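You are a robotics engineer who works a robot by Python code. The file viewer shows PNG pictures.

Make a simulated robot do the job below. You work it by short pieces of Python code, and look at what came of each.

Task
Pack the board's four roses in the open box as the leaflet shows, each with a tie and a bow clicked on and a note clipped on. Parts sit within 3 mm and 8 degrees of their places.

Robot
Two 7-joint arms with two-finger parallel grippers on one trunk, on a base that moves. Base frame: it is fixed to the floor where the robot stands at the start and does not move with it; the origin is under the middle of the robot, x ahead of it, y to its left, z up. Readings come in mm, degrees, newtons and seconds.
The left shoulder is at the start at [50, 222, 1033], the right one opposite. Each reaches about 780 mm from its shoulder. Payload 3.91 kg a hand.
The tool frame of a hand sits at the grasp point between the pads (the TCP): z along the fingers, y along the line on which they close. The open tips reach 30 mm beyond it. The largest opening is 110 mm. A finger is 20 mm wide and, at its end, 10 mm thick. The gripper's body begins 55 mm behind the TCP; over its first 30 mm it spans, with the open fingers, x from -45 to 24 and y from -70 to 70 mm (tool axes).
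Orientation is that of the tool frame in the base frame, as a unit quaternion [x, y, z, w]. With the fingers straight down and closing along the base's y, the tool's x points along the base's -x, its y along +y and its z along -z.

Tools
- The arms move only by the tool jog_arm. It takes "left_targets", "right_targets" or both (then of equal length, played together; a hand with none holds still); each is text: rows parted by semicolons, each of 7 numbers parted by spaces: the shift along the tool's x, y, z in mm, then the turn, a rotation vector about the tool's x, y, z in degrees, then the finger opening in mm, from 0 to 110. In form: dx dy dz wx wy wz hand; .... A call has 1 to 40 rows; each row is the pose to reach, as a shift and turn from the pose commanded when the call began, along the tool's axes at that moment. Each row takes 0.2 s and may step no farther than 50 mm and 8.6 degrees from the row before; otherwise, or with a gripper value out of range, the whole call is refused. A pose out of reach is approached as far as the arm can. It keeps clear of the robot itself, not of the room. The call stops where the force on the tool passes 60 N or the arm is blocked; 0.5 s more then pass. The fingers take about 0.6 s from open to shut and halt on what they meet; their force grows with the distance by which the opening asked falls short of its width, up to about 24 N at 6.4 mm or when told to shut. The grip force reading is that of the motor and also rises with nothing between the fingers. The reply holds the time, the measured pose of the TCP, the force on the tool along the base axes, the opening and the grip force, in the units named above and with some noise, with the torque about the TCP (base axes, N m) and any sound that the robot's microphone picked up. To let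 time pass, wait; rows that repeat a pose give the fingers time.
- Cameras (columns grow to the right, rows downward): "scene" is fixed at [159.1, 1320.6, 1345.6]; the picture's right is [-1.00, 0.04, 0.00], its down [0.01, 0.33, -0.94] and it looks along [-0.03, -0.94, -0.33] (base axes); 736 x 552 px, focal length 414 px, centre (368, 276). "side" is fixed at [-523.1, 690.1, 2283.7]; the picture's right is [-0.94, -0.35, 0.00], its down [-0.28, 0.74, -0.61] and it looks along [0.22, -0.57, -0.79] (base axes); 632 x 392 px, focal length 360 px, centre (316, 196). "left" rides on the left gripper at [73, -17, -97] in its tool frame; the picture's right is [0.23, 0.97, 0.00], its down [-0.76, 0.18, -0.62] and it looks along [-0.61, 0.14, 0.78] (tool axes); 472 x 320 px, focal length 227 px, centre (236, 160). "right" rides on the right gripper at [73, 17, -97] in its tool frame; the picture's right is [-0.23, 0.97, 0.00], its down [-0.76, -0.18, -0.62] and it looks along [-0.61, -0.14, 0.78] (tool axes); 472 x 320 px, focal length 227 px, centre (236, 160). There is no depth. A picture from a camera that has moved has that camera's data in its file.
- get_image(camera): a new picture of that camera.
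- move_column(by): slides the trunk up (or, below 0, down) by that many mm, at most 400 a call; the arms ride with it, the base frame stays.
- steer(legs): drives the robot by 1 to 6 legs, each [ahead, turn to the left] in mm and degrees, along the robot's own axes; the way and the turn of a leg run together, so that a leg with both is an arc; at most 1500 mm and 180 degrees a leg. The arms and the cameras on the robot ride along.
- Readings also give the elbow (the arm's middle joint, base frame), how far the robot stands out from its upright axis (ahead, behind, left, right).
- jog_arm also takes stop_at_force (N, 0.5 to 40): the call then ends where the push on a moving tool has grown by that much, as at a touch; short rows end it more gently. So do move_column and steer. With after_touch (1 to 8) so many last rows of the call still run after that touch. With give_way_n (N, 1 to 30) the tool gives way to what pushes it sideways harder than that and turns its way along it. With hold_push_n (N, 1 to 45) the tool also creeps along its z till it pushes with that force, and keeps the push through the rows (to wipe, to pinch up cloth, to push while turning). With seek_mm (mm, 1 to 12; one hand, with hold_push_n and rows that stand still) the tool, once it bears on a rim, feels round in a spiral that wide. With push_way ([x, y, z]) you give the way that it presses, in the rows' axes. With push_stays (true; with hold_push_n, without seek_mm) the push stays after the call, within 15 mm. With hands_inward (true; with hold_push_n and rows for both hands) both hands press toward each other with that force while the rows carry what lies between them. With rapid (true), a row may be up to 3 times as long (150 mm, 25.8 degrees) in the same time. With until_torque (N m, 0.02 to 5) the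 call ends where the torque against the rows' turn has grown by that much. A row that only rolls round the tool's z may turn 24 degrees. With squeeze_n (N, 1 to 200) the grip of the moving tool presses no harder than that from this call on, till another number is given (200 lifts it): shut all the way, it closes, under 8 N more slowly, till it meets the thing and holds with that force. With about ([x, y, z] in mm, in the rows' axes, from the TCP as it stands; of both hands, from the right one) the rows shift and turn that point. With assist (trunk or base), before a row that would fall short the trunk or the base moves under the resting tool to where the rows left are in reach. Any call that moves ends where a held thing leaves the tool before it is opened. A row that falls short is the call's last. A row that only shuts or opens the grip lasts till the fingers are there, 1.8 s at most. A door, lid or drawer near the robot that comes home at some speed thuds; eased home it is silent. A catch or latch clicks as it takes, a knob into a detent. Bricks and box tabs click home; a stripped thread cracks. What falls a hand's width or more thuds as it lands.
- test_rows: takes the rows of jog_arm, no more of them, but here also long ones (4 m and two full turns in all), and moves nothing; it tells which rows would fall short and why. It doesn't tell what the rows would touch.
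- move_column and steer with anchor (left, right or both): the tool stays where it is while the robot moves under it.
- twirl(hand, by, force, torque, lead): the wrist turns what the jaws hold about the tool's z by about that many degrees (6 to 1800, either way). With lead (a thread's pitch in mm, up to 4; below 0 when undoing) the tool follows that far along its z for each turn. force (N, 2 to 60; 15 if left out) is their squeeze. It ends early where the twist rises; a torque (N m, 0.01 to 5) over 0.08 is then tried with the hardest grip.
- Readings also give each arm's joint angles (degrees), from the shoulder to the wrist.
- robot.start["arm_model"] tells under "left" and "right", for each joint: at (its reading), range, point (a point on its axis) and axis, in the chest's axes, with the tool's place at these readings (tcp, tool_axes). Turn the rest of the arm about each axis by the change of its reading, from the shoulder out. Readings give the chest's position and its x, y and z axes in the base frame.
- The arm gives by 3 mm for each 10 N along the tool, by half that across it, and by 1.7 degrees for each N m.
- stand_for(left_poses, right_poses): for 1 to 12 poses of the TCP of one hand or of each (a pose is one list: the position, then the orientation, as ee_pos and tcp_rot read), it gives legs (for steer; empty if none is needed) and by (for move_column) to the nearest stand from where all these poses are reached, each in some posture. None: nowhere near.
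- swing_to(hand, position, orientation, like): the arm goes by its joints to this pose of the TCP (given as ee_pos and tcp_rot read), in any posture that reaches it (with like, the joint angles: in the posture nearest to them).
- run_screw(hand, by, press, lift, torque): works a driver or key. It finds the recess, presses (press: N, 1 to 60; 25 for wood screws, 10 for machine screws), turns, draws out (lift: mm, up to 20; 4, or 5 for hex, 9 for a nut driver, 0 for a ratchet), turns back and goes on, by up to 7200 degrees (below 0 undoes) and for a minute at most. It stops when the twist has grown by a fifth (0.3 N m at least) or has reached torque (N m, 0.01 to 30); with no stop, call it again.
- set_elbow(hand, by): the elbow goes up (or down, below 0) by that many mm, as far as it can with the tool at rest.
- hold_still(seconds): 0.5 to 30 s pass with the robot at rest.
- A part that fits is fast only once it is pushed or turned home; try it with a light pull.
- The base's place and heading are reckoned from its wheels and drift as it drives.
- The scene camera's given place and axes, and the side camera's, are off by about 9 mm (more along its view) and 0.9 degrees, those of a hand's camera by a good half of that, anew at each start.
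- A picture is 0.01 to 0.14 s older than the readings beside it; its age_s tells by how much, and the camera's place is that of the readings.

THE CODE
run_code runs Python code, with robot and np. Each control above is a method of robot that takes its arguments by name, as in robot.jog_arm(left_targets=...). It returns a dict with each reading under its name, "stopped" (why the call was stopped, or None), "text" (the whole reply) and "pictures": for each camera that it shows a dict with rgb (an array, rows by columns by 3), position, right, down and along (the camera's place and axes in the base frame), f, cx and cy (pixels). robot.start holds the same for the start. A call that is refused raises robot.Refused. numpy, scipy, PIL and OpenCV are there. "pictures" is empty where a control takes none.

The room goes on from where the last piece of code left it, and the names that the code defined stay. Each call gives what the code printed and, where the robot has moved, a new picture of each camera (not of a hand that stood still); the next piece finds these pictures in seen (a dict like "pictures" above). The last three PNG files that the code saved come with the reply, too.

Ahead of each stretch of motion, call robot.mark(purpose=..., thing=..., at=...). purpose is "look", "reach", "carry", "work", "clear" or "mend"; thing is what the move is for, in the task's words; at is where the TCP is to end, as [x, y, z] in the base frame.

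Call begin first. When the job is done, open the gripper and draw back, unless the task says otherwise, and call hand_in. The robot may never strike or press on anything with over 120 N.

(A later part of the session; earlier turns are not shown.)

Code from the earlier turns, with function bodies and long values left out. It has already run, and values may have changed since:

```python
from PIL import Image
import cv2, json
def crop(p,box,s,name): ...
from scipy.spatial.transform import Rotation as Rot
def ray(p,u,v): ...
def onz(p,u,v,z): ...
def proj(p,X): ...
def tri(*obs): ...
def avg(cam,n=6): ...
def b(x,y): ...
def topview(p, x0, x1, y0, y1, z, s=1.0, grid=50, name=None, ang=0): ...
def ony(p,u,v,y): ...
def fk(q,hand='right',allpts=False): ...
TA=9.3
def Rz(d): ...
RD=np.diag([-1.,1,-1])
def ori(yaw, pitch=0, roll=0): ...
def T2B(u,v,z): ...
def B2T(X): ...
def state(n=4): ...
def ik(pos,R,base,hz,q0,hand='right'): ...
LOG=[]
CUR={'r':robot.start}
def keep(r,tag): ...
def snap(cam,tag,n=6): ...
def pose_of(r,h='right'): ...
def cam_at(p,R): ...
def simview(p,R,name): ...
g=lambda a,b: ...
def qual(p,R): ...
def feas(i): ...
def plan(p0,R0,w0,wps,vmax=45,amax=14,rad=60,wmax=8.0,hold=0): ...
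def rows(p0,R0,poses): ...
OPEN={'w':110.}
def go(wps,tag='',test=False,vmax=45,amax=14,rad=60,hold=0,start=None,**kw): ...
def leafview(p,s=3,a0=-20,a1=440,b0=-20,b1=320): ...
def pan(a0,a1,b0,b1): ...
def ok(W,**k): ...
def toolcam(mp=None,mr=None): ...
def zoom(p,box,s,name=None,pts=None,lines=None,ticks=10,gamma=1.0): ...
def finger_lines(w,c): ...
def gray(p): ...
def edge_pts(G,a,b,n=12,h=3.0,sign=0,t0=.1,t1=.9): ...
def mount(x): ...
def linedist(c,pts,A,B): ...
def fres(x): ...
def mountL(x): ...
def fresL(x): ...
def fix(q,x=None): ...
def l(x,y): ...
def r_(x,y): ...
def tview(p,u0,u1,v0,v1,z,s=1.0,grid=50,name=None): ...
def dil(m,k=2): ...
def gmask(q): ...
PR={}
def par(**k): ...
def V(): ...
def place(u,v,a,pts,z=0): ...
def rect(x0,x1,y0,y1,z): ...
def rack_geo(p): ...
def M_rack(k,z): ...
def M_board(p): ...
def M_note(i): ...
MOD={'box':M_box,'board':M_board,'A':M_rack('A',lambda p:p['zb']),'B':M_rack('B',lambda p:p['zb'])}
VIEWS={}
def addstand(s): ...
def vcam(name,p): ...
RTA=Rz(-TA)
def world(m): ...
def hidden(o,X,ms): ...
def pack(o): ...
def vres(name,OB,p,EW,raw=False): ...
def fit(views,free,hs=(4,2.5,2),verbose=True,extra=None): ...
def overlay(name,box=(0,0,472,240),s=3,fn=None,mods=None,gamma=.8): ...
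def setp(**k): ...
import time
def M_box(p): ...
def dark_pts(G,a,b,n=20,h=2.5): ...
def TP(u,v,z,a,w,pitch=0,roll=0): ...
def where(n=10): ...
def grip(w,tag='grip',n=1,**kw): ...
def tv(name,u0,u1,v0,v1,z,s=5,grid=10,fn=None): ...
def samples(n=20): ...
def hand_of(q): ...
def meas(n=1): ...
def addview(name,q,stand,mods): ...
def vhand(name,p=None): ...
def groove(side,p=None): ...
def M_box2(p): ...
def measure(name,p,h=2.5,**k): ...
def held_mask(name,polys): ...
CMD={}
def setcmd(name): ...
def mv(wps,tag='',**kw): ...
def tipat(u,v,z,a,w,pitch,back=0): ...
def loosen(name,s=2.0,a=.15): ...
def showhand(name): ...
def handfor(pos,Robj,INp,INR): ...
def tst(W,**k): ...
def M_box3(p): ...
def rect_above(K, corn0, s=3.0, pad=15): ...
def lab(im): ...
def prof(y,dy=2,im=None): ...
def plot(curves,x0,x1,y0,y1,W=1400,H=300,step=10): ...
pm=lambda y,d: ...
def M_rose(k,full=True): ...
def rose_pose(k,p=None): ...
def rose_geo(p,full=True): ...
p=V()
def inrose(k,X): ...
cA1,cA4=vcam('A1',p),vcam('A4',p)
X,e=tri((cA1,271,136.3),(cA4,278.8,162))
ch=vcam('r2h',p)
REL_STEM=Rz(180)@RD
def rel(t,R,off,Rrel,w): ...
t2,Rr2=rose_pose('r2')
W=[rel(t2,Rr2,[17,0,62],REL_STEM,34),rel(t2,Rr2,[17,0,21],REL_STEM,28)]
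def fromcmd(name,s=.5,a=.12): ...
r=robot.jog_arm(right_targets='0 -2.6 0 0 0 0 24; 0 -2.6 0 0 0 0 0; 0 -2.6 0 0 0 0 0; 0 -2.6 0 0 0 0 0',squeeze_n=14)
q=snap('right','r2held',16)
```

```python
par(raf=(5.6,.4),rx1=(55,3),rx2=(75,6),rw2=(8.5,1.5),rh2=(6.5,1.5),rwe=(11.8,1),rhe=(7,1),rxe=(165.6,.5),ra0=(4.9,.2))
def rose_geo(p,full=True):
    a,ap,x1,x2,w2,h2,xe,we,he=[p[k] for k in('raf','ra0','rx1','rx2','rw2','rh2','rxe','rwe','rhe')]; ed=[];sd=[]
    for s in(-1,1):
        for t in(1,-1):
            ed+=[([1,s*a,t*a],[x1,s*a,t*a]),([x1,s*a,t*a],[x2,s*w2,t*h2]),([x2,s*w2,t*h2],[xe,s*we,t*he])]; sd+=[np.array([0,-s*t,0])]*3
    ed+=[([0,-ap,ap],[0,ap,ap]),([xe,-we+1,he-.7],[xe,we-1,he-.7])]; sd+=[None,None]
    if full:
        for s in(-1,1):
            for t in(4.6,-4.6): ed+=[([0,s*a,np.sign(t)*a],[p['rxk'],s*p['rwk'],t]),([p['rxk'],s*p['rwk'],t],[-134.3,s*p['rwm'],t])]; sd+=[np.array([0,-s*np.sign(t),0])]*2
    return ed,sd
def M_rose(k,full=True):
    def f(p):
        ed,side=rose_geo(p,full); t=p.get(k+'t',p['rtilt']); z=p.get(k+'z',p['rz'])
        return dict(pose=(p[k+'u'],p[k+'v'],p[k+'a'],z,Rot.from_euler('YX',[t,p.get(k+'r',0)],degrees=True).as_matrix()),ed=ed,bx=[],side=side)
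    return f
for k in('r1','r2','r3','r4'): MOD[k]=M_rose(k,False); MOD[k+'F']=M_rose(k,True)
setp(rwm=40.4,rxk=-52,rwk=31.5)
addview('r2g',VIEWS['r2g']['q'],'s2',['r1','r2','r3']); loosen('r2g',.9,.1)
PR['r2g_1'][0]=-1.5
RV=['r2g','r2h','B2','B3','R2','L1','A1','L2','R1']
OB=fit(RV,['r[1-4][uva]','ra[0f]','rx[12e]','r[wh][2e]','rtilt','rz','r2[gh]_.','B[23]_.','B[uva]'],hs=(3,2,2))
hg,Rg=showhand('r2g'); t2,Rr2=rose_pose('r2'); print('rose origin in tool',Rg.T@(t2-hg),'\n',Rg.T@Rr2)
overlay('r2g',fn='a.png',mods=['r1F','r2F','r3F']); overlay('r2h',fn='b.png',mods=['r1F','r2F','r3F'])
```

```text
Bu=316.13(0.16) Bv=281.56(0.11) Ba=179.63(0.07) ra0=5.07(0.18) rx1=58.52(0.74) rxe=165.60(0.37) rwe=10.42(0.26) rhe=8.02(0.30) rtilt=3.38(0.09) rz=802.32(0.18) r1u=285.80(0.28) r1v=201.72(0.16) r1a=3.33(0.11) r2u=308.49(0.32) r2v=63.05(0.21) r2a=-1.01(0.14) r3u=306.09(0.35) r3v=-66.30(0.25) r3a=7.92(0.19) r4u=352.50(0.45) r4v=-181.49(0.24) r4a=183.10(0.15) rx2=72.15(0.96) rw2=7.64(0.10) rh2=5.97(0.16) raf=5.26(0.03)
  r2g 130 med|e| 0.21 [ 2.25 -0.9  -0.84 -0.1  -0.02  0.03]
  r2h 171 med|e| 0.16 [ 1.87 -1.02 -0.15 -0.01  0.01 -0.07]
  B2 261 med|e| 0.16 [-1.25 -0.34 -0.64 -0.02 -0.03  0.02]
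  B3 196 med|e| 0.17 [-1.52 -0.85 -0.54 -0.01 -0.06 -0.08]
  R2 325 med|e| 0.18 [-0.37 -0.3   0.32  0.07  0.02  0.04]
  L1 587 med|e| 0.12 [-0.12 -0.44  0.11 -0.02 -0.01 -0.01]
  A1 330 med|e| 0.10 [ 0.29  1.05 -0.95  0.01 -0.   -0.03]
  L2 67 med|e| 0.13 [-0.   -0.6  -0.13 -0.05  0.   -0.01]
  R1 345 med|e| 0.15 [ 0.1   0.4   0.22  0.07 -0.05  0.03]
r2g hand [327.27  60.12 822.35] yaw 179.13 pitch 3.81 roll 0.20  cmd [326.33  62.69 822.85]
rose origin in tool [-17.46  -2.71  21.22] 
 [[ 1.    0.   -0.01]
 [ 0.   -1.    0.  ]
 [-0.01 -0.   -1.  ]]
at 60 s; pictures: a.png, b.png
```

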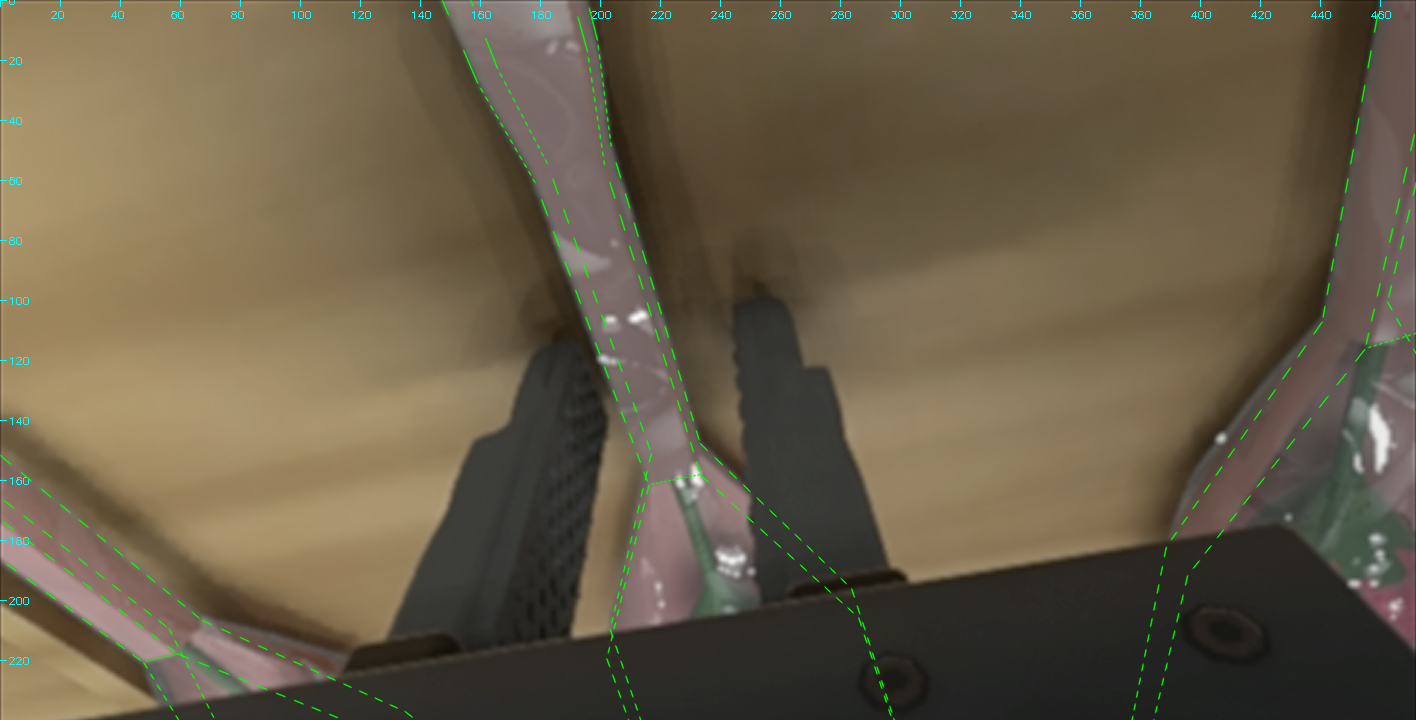

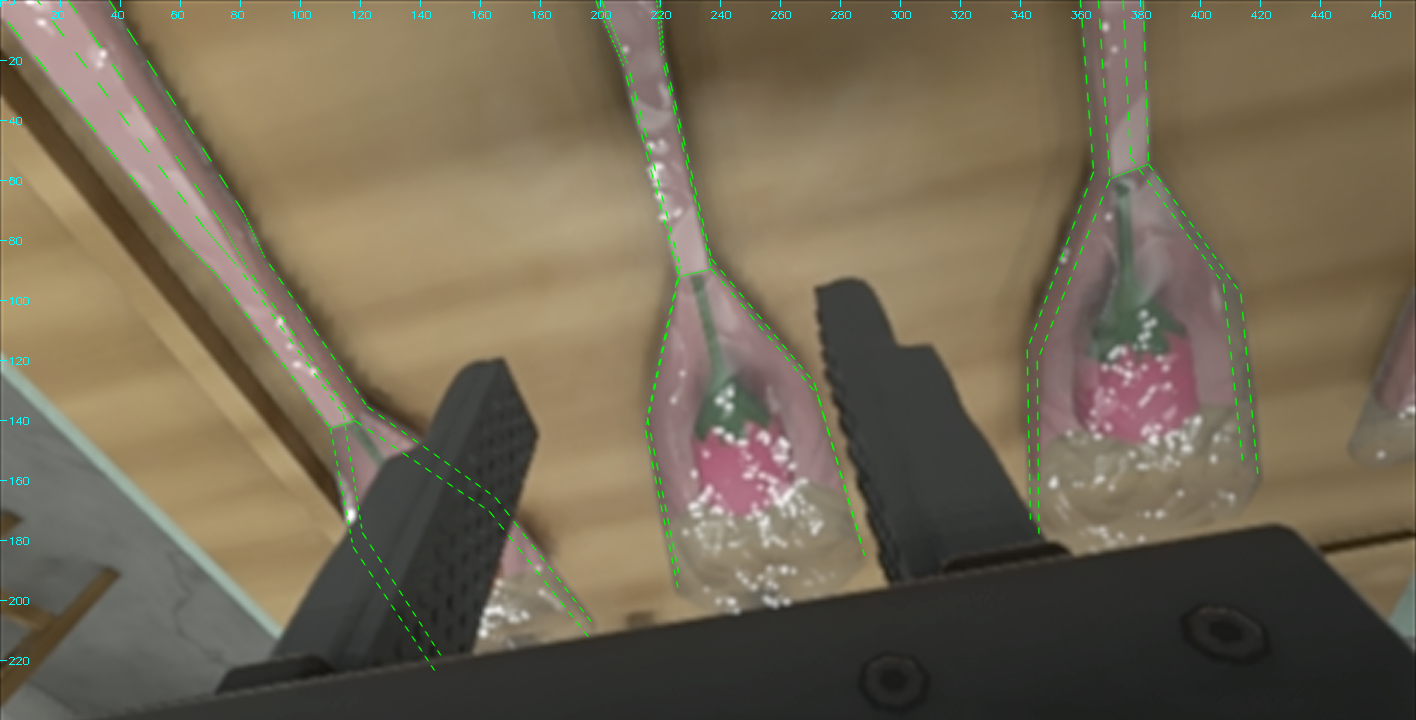

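```python
def addheld(name,q,mods):
    addview(name,q,'tool',mods); VIEWS[name]['hand']=(T2B(0,0,0),Rz(TA)@RD)
def held_rose(name,q,u,a,z=-21.2,t=0.4,fitit=True):
    k=name+'R'; par(**{k+'u':(u,1.5),k+'v':(0,1),k+'a':(a,1),k+'z':(z,.3),k+'t':(t,1.)}); MOD[k]=M_rose(k,False); addheld(name,q,[k])
    m=VIEWS[name]['mask']; m[:]=0; cv2.fillPoly(m,[np.array([(0,238),(430,171),(472,200),(472,320),(0,320)]),np.array([(226,98),(260,98),(275,200),(226,210)]),np.array([(185,108),(204,108),(218,150),(210,215),(140,225)])],1)
    fit([name],[k+'[uvazt]'],hs=(3,2)); t_,R_=rose_pose(k); return RD@t_,RD@R_
INR,RINR=held_rose('r2held',LOG[-1],17.46,180); print(INR,'\n',RINR)
overlay('r2held',fn='a.png',box=(130,0,290,215),s=4.5)
hg[1]+=2.6; CMD['p'],CMD['R']=T2B(*hg),Rz(TA)@Rg
p=V()
def lane_pose(i,p=None,z=808.3):
    p=p or V(); uu=[87.1,29.05,-29.05,-87.1][i-1]; s=1 if i in(1,3) else -1    # s=+1: head toward +v
    return place(p['bu'],p['bv'],p['ba'],[uu,s*11.0,z]),Rz(p['ba']-90*s)
tl,Rl=lane_pose(4); PL=handfor(tl,Rl,INR,RINR); print(B2T(PL[0]))
robot.mark(purpose='carry',thing='first pink rose',at=list(np.round(PL[0])))
r=mv([(CMD['p']+[-8,-3,85],ori(TA+179,1),0)],'lift',vmax=25,amax=10)
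r=keep(robot.steer(legs=[[0,-10]]),'turn'); print(r['robot x, y, heading'],r['chest position'],r['chest axes']); where()
q=snap('right','s3a',12); addstand('s3'); addview('s3a',q,'s3',['board','r3','r4','n1','n2','n3']); overlay('s3a',fn='b.png')
```

```text
r2heldRu=16.98(0.31) r2heldRv=-0.07(0.27) r2heldRa=179.90(0.27) r2heldRz=-21.17(0.29) r2heldRt=-0.60(0.50)
  r2held 50 med|e| 0.30 [0. 0. 0. 0. 0. 0.]
[-16.98  -0.07  21.17] 
 [[ 1.    0.   -0.01]
 [ 0.   -1.   -0.  ]
 [-0.01  0.   -1.  ]]
[  64.47 -461.75  829.29]
lift | stopped: None | t 61.1
  R [699.7, 178.5, 907.4] [0.997, 0.072, -0.009, 0.002] F [0.3, 1.0, -1.3] T [-0.03, -0.01, 0.01] w 11.2 g 13.1 q [78.1, 47.6, -67.4, 71.8, -101.2, 100.9, 63.9]
   ["right joints allow a turn about the tool's z of: [110.0, -230.0]", 'stops so far: 1']
   at u,v,z [317.08  62.59 907.96] yaw 178.97 pitch 0.99 roll 0.07
turn | stopped: None | t 62.4
  R [725.1, 74.3, 908.1] [1.0, -0.015, -0.009, 0.001] F [-0.2, -0.1, 0.3] T [0.02, -0.02, 0.01] w 11.2 g 13.2 q [78.1, 47.4, -67.4, 71.7, -101.2, 100.9, 63.9]
[101.9, -16.0, 40.4] [99.9, -12.6, 1086.5] [[0.7605, 0.6493, -0.0001], [-0.6493, 0.7605, -0.0001], [0.0, 0.0002, 1.0]]
   at u,v,z [323.68 -45.27 908.  ] yaw 169.05 pitch 1.03 roll 0.10
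at 62 s; pictures: scene, right, left, side, a.png, b.png
```

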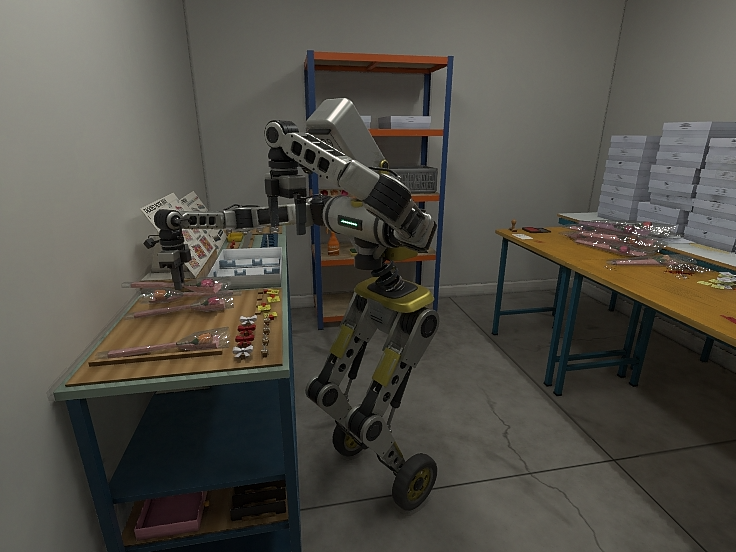

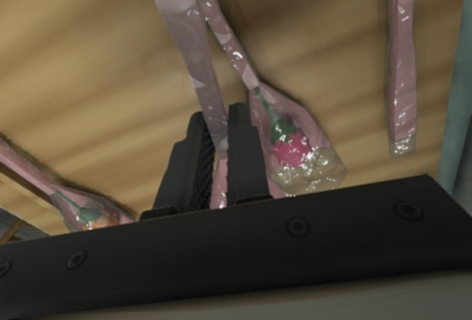

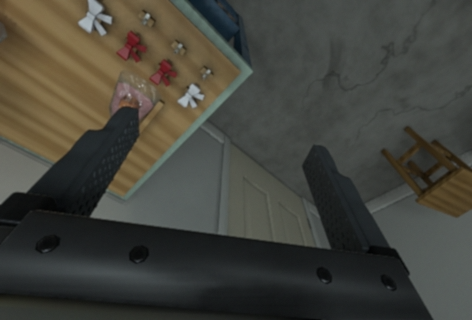

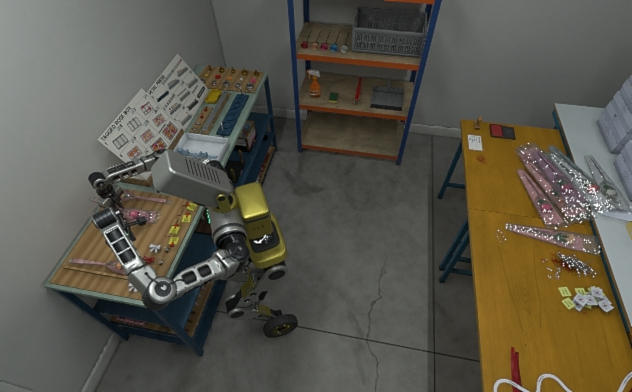

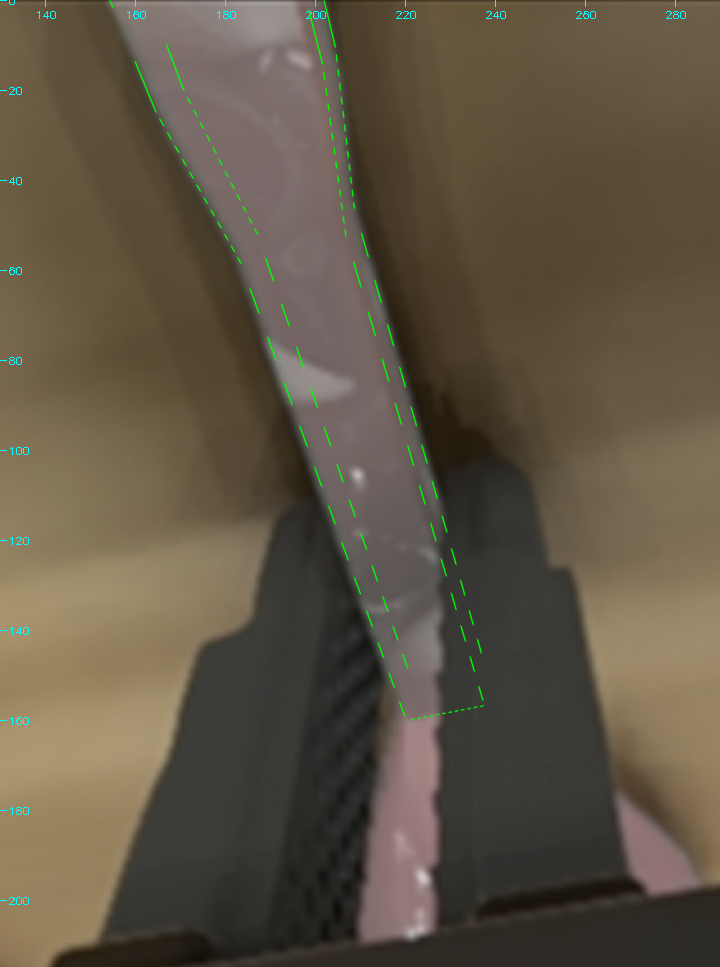

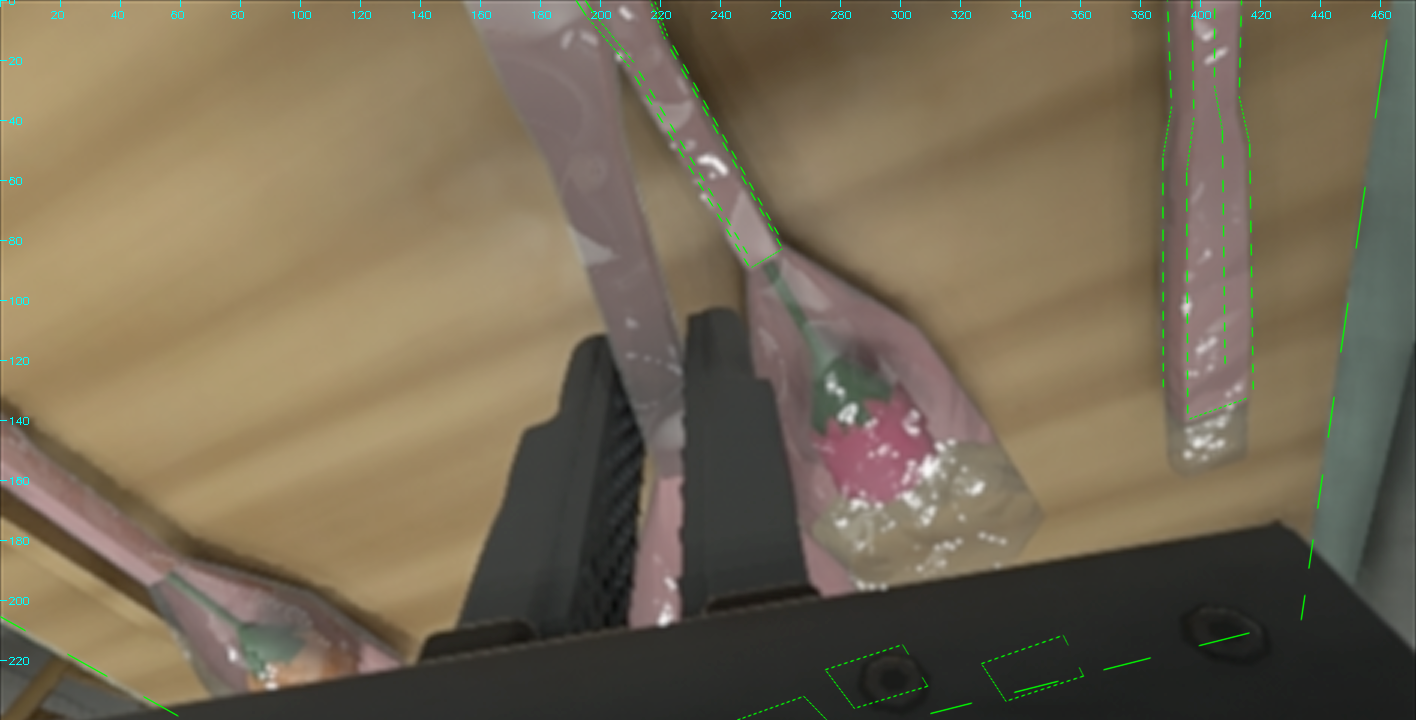

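```python
ROSEMASK=[[(150,0),(208,0),(232,105),(290,195),(290,205),(205,215),(195,110)]]
held_mask('s3a',ROSEMASK); VIEWS['s3a']['mods']=['board','r1','r3','r4']; loosen('s3a',.9,.1)
fit(['s3a'],['s3[xyh]','s3a_.'],hs=(3,2)); setcmd('s3a')
HL=handfor(tl+[0,0,72],Rl,INR,RINR)
W=[TP(205,-260,915,-140,0),HL]
if tst(W+[PL],rad=120,vmax=40,amax=10):
    r=mv(W,'carry',rad=120,vmax=40,amax=10)
    q=snap('right','l4h',16)
    p=V(); g2=groove(1); par(Ju=(g2[0],1),Jv=(g2[1],1),Ja=(p['ba'],.5)); MOD['J']=M_rack('J',lambda p:p['zf'])
    addview('l4h',q,'s3',['box','G','J']); held_mask('l4h',ROSEMASK); loosen('l4h',.9,.1); overlay('l4h',fn='a.png')
```

```text
s3x=1.57(0.97) s3y=-2.67(1.55) s3h=0.20(0.12)
  s3a 180 med|e| 0.30 [ 0.04 -0.06 -0.62 -0.02 -0.12  0.01]
19 every row is in reach
carry | stopped: None | t 66.2
  R [531.5, -377.7, 901.7] [0.651, 0.759, -0.003, 0.005] F [-0.8, 0.7, -0.6] T [0.02, -0.01, 0.01] w 11.2 g 12.7 q [73.7, 140.5, -87.0, 117.6, -82.8, 77.6, -81.6]
   ["right joints allow a turn about the tool's z of: [260.0, -90.0]", 'stops so far: 1']
   at u,v,z [  61.18 -459.19  901.55] yaw -90.47 pitch 0.60 roll 0.10
at 66 s; pictures: scene, right, side, a.png
```

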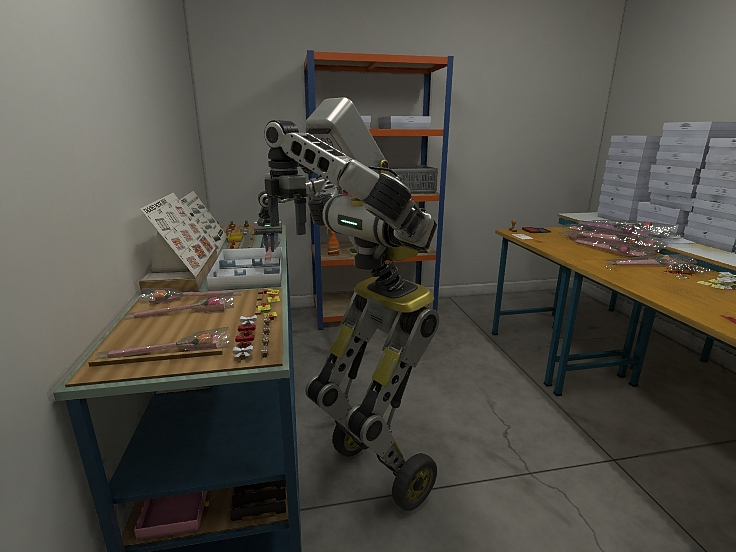

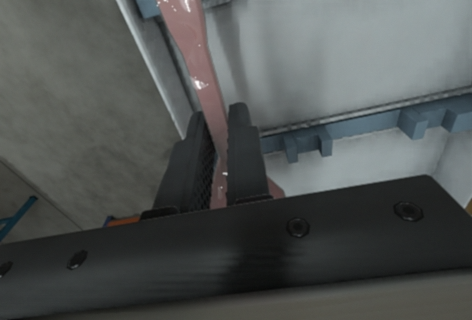

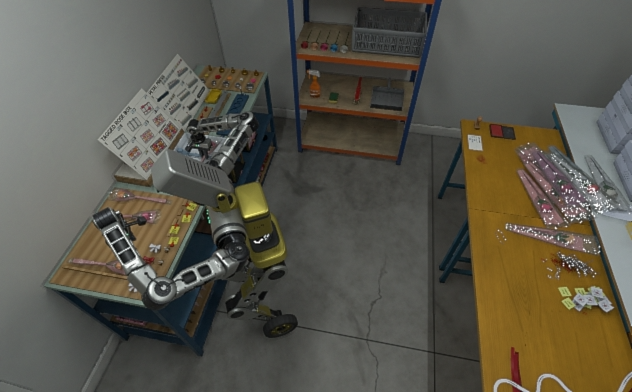

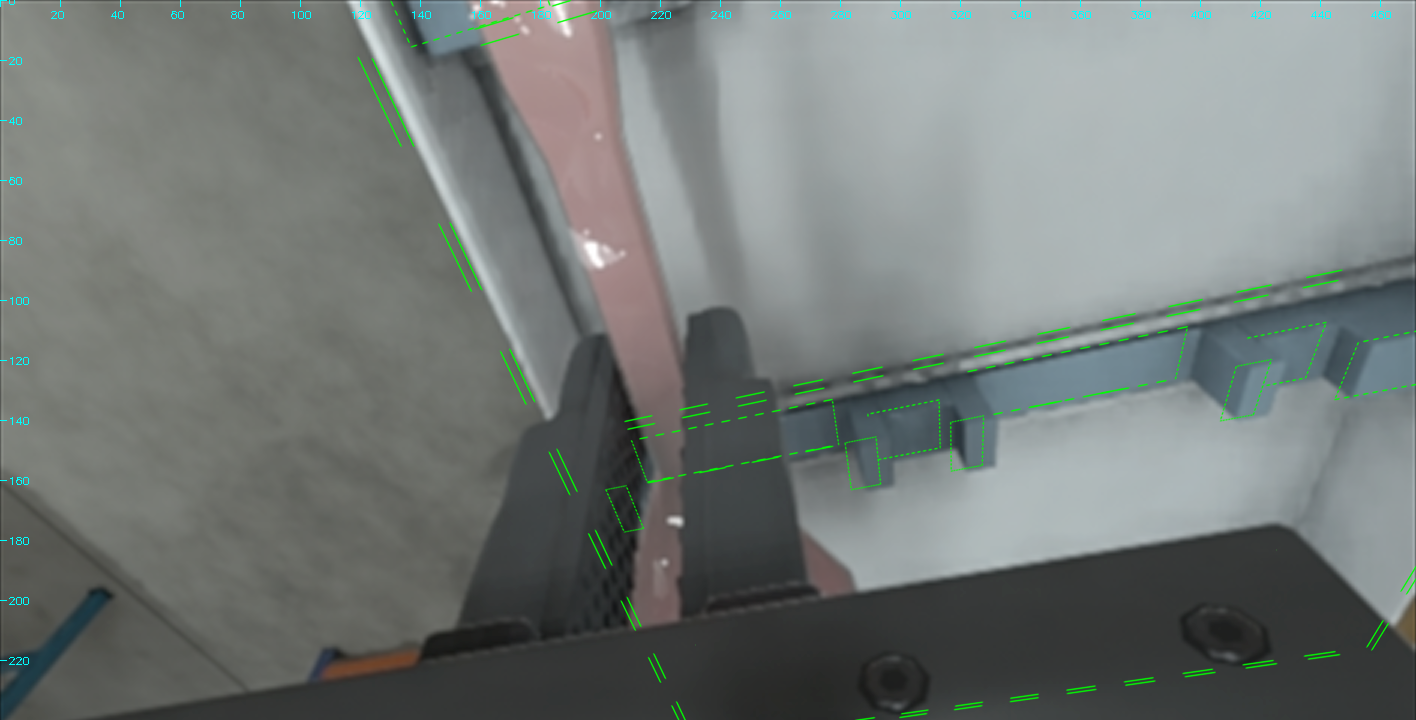

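```python
def locate(name,init=None,hs=(6,4,2.5,2),s=3.,a=.15,extra=[]):
    loosen(name,s,a)
    if init is not None:
        for i in range(3): PR['%s_%d'%(name,i)][0]=init[i]
    OB=fit([name],[name+'_.']+extra,hs=hs); showhand(name); return OB
locate('l4h',init=Rz(TA)@[-3,1,0])
overlay('l4h',fn='a.png')
Image.fromarray(np.hstack([zoom(VIEWS['r2held']['q'],(130,0,290,215),4.5),zoom(VIEWS['l4h']['q'],(130,0,290,215),4.5)])).save('b.png')
```

```text
l4h 190 med|e| 0.18 [-4.06  1.9  -0.21 -0.03  0.06 -0.36]
l4h hand [  60.07 -458.3   901.34] yaw -90.63 pitch 0.62 roll 0.04  cmd [  64.47 -461.75  901.29]
at 66 s; pictures: a.png, b.png
```

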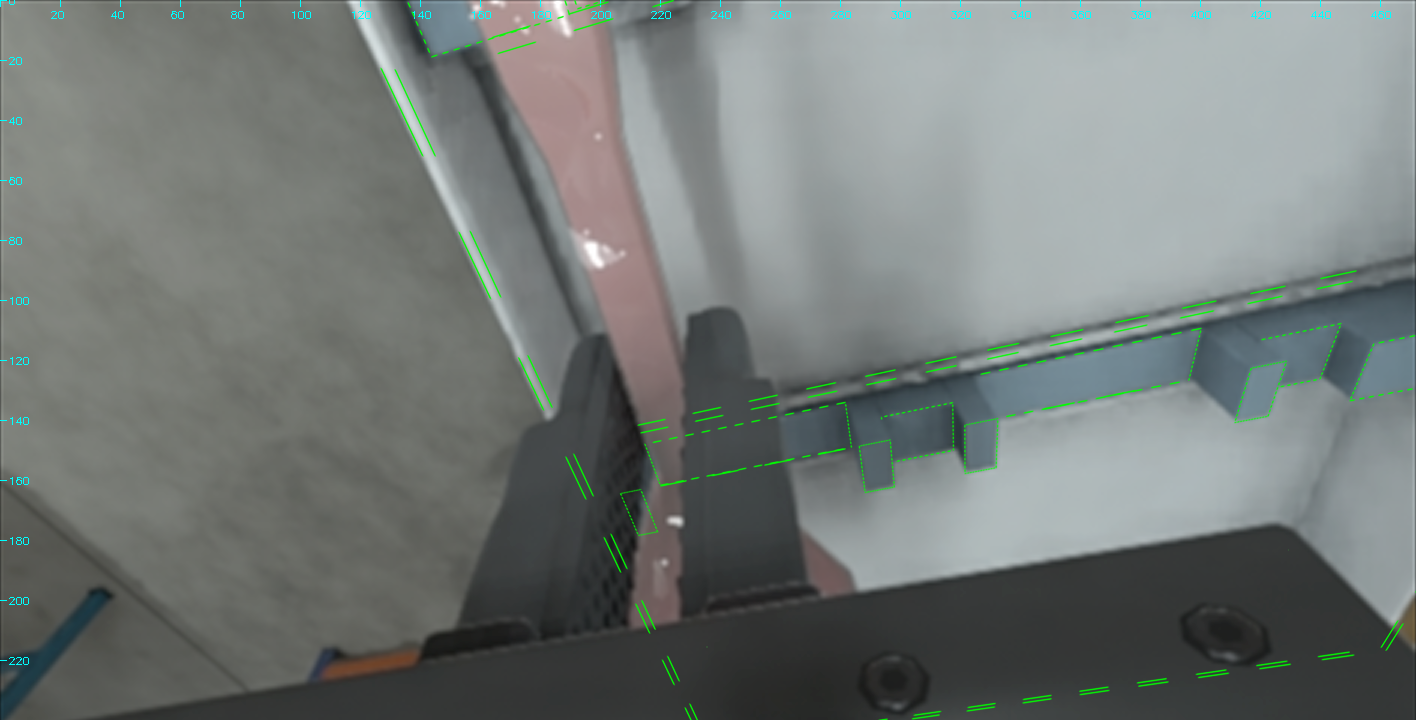

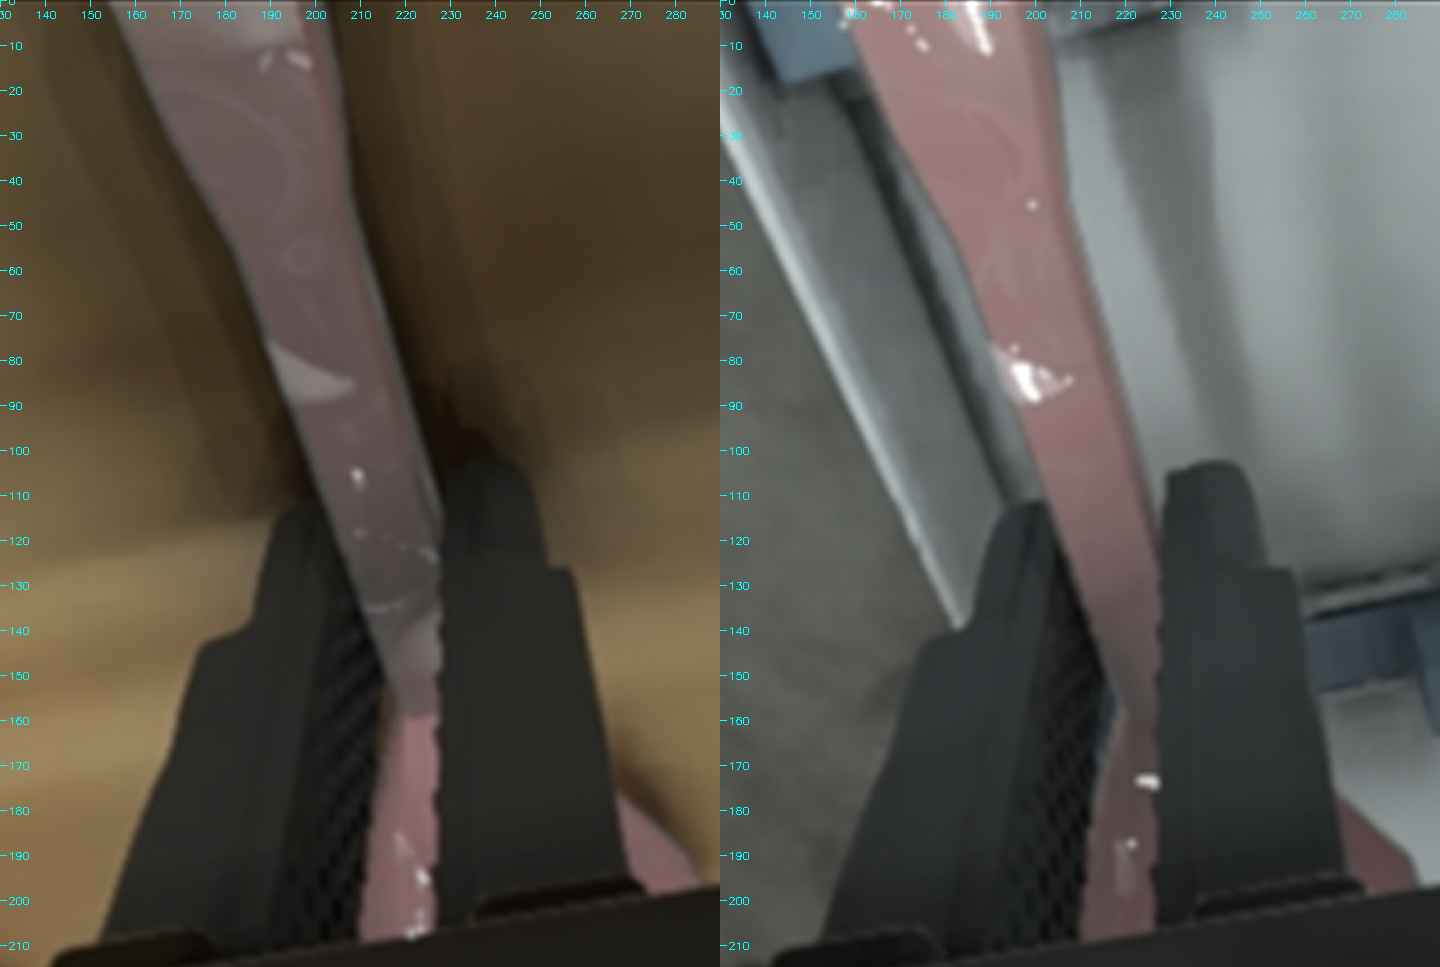

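```python
par(tx=(1,1.5),ty=(0,1),tz=(0,1))
def vcam(name,p):
    Vw=VIEWS[name]; hp_,R=Vw['hand']; h=Vw['q']['cam'][0]; s=Vw['stand']
    if h=='r' and s not in('tool','ref'): hp_=hp_+R@[p['tx'],p['ty'],p['tz']]
    hp_=hp_+[p['%s_%d'%(name,i)] for i in range(3)]; R=Rot.from_rotvec(np.radians([p['%s_%d'%(name,i)] for i in(3,4,5)])).as_matrix()@R
    if s+'x' in p:
        Q_=Rz(p[s+'h']); hp_=Q_@(hp_-Vw['base'])+Vw['base']+[p[s+'x'],p[s+'y'],0]; R=Q_@R
    mp,mr=(mount if h=='r' else mountL)(np.array([p['m%s%d'%(h,i)] for i in range(6)]))
    Cm=RTA@R@mr
    return dict(position=RTA@(hp_+R@mp)-[403,0,0],right=Cm[:,0],down=Cm[:,1],along=Cm[:,2],f=227.1,cx=236.,cy=160.,rgb=Vw['q']['rgb'])
def toff(): p=V(); return np.array([p['tx'],p['ty'],p['tz']])
def rows(p0,R0,poses):
    t=toff(); q0_=p0-R0@t
    return '; '.join('%.2f %.2f %.2f %.3f %.3f %.3f %.1f'%(*(R0.T@(p-R@t-q0_)),*np.degrees(Rot.from_matrix(R0.T@R).as_rotvec()),w) for p,R,w in poses)
STAND={'s':'s3'}
def meas(n=1):
    q=dict(robot.get_image(camera='right')['pictures']['right']); q['cam']='right'; q['r']=CUR['r']; hp_,R=hand_of(q); hp_=hp_+R@toff(); p=V(); s=STAND['s']
    b=np.array(CUR['r']['chest position'])*[1,1,0]; Q_=Rz(p[s+'h']); return Q_@(hp_-b)+b+[p[s+'x'],p[s+'y'],0],Q_@R
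GV=[v for v in VIEWS if v not in('H2','B4') and VIEWS[v]['stand']!='tool']
for v in GV:
    loosen(v,.9,.1)
    if v not in('L0','R0','L1','R1','L2'):
        t=VIEWS[v]['hand'][1]@toff()
        for i in range(3): PR['%s_%d'%(v,i)][0]-=t[i]
t0=time.time(); OB=fit(GV,['(?!F|B4|H2|r2held|r[xw][kmf]|rzw|r[th][km]).*'],hs=(2.5,2)); print(time.time()-t0); showhand('l4h')
```

```text
bu=151.64(0.41) bv=-467.85(0.44) ba=-0.13(0.07) bL=199.88(0.31) bW=134.93(0.22) zr=831.88(0.60) zt=777.25(0.66) bt=2.58(0.13) g=75.21(0.16) gi=11.36(0.27) gw=3.73(0.49) gh=4.18(0.77) ft=2.51(0.19) du=258.45(0.44) dv=43.54(0.31) da=0.87(0.06) dL=279.89(0.27) dW=249.14(0.37) zb=784.45(0.58) w=10.07(0.03) H=33.47(0.21) hb=7.82(0.22) hn=20.59(0.23) s0=-130.73(0.21) s1=-98.78(0.26) s2=-75.42(0.23) s3=-65.69(0.22) s4=7.48(0.20) s5=17.55(0.20) s6=40.78(0.21) s7=50.71(0.23) s8=123.67(0.26) Au=131.25(0.28) Av=-92.63(0.34) Aa=-88.64(0.07) Bu=315.44(0.51) Bv=282.37(0.42) Ba=179.70(0.08) nh=20.48(0.05) nw=20.48(0.05) zn=791.27(0.58) n0u=45.22(0.33) n0v=-186.10(0.35) n0a=169.55(0.48) n1u=40.21(0.31) n1v=-111.17(0.33) n1a=98.55(0.21) n2u=68.45(0.30) n2v=-36.58(0.32) n2a=94.64(0.19) n3u=46.19(0.34) n3v=20.54(0.38) n3a=-82.03(0.66) mr0=-10.15(0.14) mr1=4.49(0.14) mr2=8.24(0.21) mr3=-0.74(0.04) mr4=-0.29(0.05) mr5=0.05(0.06) ml0=6.28(0.24) ml1=3.53(0.23) ml2=5.33(0.31) ml3=-0.20(0.07) ml4=0.17(0.08) ml5=-0.20(0.09) s0x=-2.47(0.81) s0y=-1.89(1.07) s0h=0.29(0.09) s1x=-0.39(0.82) s1y=-1.58(1.01) s1h=0.52(0.09) Cu=123.23(0.31) Cv=-121.56(0.37) Ca=-85.63(0.09) Cz=0.00(0.01) Eu=122.68(0.38) Ev=-121.59(0.42) Ea=-85.47(0.15) Ez=0.20(0.26) Gu=152.64(0.57) Gv=-542.65(0.53) Ga=179.82(0.12) zf=780.69(0.68) ra0=4.91(0.18) rx1=58.79(0.72) rxe=165.47(0.38) rwe=10.16(0.24) rhe=8.40(0.30) rtilt=3.28(0.09) rz=801.74(0.58) r1u=285.49(0.42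) r1v=202.50(0.39) r1a=3.41(0.12) r2u=308.58(0.41) r2v=63.72(0.36) r2a=-0.93(0.15) r3u=306.56(0.40) r3v=-65.65(0.36) r3a=8.10(0.17) r4u=351.71(0.52) r4v=-180.78(0.40) r4a=183.02(0.13) rx2=71.99(0.95) rw2=7.55(0.10) rh2=6.10(0.17) raf=5.27(0.03) s3x=-0.78(0.76) s3y=-0.46(1.16) s3h=0.06(0.09) Ju=152.22(0.44) Jv=-393.18(0.77) Ja=-0.25(0.36) tx=1.73(0.31) ty=0.54(0.28) tz=0.40(0.55)
  L0 373 med|e| 0.14 [-0.34 -1.05  1.3   0.04 -0.04 -0.01]
  R0 340 med|e| 0.15 [ 0.29  1.01 -0.03  0.06 -0.01  0.  ]
  L1 555 med|e| 0.12 [-0.68 -0.05 -0.24 -0.05  0.   -0.03]
  R1 344 med|e| 0.14 [ 0.67  0.02  0.25  0.04 -0.04 -0.  ]
  R2 325 med|e| 0.17 [ 0.45  0.66 -0.15  0.1   0.04  0.02]
  L2 66 med|e| 0.16 [-0.49 -0.4   0.11 -0.03  0.    0.05]
  B1 334 med|e| 0.08 [ 0.27 -0.19  0.34 -0.02 -0.    0.06]
  A1 331 med|e| 0.10 [-0.37  0.13 -0.88  0.03 -0.01 -0.07]
  K2 34 med|e| 0.14 [-0.68 -0.11 -0.3  -0.01  0.02  0.01]
  A2 225 med|e| 0.20 [ 0.78 -0.96 -0.37 -0.01  0.07 -0.07]
  A3 211 med|e| 0.15 [ 0.17 -0.14  0.62 -0.02  0.04 -0.08]
  A4 182 med|e| 0.17 [-0.16 -0.28  0.45 -0.02 -0.01 -0.05]
  H1 186 med|e| 0.07 [-0.62 -0.15  0.   -0.05 -0.01  0.03]
  B2 261 med|e| 0.17 [-0.68  0.05 -0.3  -0.01 -0.05  0.04]
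  B3 196 med|e| 0.17 [-0.92 -0.46 -0.02  0.01 -0.05 -0.06]
  H3 229 med|e| 0.11 [ 0.43  0.22  0.38  0.05  0.02 -0.03]
  r2h 169 med|e| 0.15 [ 0.54 -0.19 -0.1   0.05  0.03 -0.04]
  r2g 129 med|e| 0.18 [ 0.86  0.09 -0.81 -0.08 -0.02  0.07]
  s3a 179 med|e| 0.23 [ 0.54  0.53 -0.6  -0.03 -0.12  0.06]
  l4h 189 med|e| 0.09 [-0.56 -0.54  0.05  0.01  0.03 -0.03]
152.61376214027405
l4h hand [  60.73 -457.84  901.18] yaw -90.44 pitch 0.59 roll 0.08  cmd [  64.47 -461.75  901.29]
at 66 s; pictures: none, as the robot has not moved
```

```python
def lane_pose(i,p=None,z=808.):
    p=p or V(); uu=[87.1,29.05,-29.05,-87.1][i-1]+.4; s=1 if i in(1,3) else -1
    return place(p['bu'],p['bv'],p['ba'],[uu,s*11.0,z]),Rz(p['ba']-90*s)
INR=np.array([-17.2,0,21.2]); RINR=Rot.from_euler('y',0.4,degrees=True).as_matrix()@(RD@Rz(180)); print(RINR)
tl,Rl=lane_pose(4); setcmd('l4h')
r=mv([handfor(tl+[0,0,52],Rl,INR,RINR),handfor(tl+[0,0,17],Rl,INR,RINR)],'lower',vmax=16,amax=8,rad=15)
q=snap('right','l4m',16); addview('l4m',q,'s3',['box','G','J']); held_mask('l4m',ROSEMASK); locate('l4m',s=1.5,hs=(4,2.5,2)); overlay('l4m',fn='a.png')
```

```text
[[ 1.    0.   -0.01]
 [ 0.   -1.    0.  ]
 [-0.01 -0.   -1.  ]]
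lower | stopped: None | t 67.7
  R [536.9, -380.3, 846.5] [0.648, 0.762, -0.003, 0.004] F [-0.9, -0.4, -0.8] T [0.04, -0.01, 0.0] w 11.2 g 12.9 q [75.4, 136.7, -97.6, 115.1, -88.1, 69.7, -81.3]
   ["right joints allow a turn about the tool's z of: [250.0, -90.0]", 'stops so far: 1']
   at u,v,z [  65.74 -461.37  846.13] yaw -89.96 pitch 0.48 roll 0.00

  l4m 190 med|e| 0.24 [-0.6  -1.01  0.49  0.06 -0.01  0.01]
l4m hand [  64.99 -462.27  846.63] yaw -89.95 pitch 0.43 roll 0.02  cmd [  64.96 -461.3   846.08]
at 68 s; pictures: scene, right, side, a.png
```

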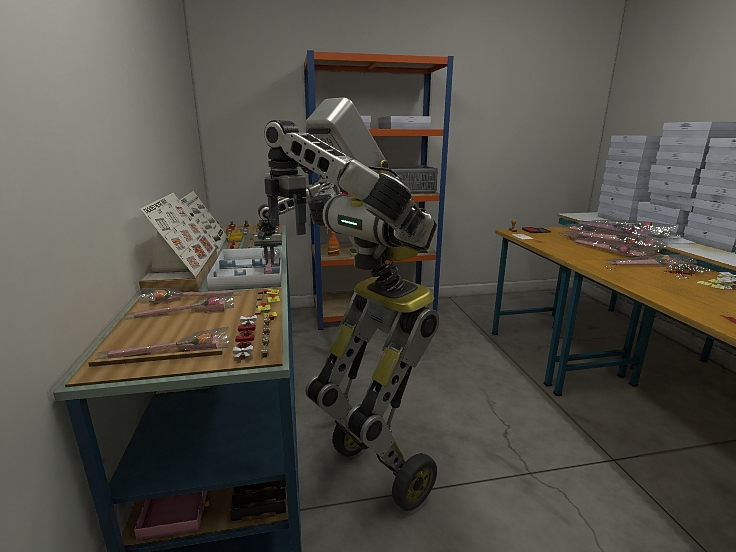

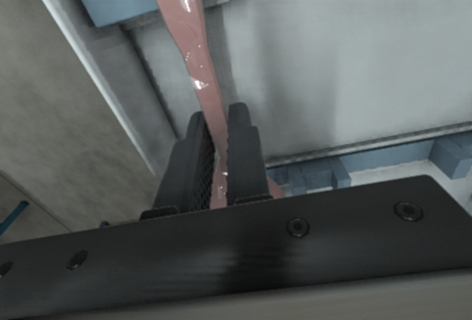

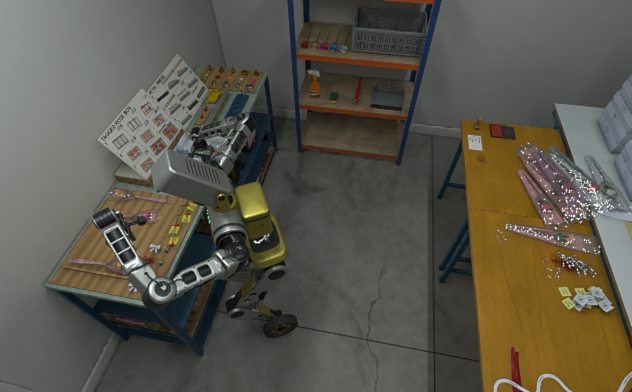

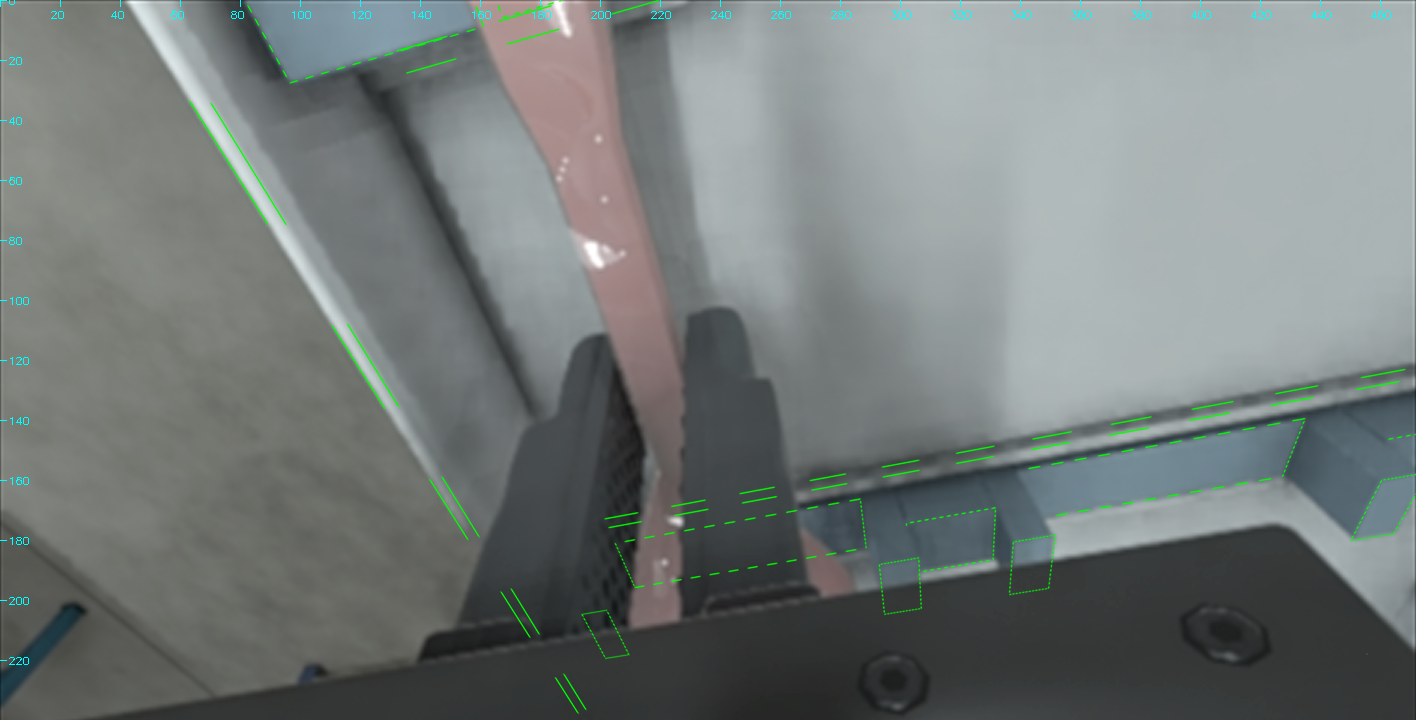

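```python
setcmd('l4m')
r=mv([handfor(tl+[0,0,-4],Rl,INR,RINR)],'set',vmax=3,amax=3,stop_at_force=2)
q=snap('right','l4s',16); addview('l4s',q,'s3',['box','G','J']); held_mask('l4s',ROSEMASK); locate('l4s',s=1.5,hs=(4,2.5,2)); overlay('l4s',fn='a.png')
h_,R_=vhand('l4s'); print('rose origin',h_+R_@INR,'target',tl)
```

```text
set | stopped: stopped in row 8 (right hand): the force on the tool changed by as much as was asked; the commanded pose now lies on the row's line, as far along as the tool got | t 69.7
  R [535.7, -380.6, 829.9] [0.648, 0.762, -0.003, 0.004] F [0.7, 0.4, 0.6] T [-0.03, -0.02, 0.01] w 11.2 g 12.8 q [75.5, 135.5, -100.8, 114.6, -89.6, 66.8, -80.6]
   ["right joints allow a turn about the tool's z of: [250.0, -90.0]", 'stops so far: 1', "stopped in row 8 (right hand): the force on the tool changed by as much as was asked; the commanded pose now lies on the row's line, as far along as the tool got"]
   at u,v,z [  65.01 -461.24  830.49] yaw -89.93 pitch 0.53 roll 0.02

  l4s 167 med|e| 0.21 [-0.26 -0.12 -0.18  0.02  0.01 -0.05]
l4s hand [  64.73 -461.32  830.31] yaw -89.98 pitch 0.50 roll 0.01  cmd [  65.01 -461.24  830.49]
rose origin [  64.74 -478.7   809.26] target [  64.92 -478.65  808.  ]
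at 70 s; pictures: scene, right, side, a.png
```

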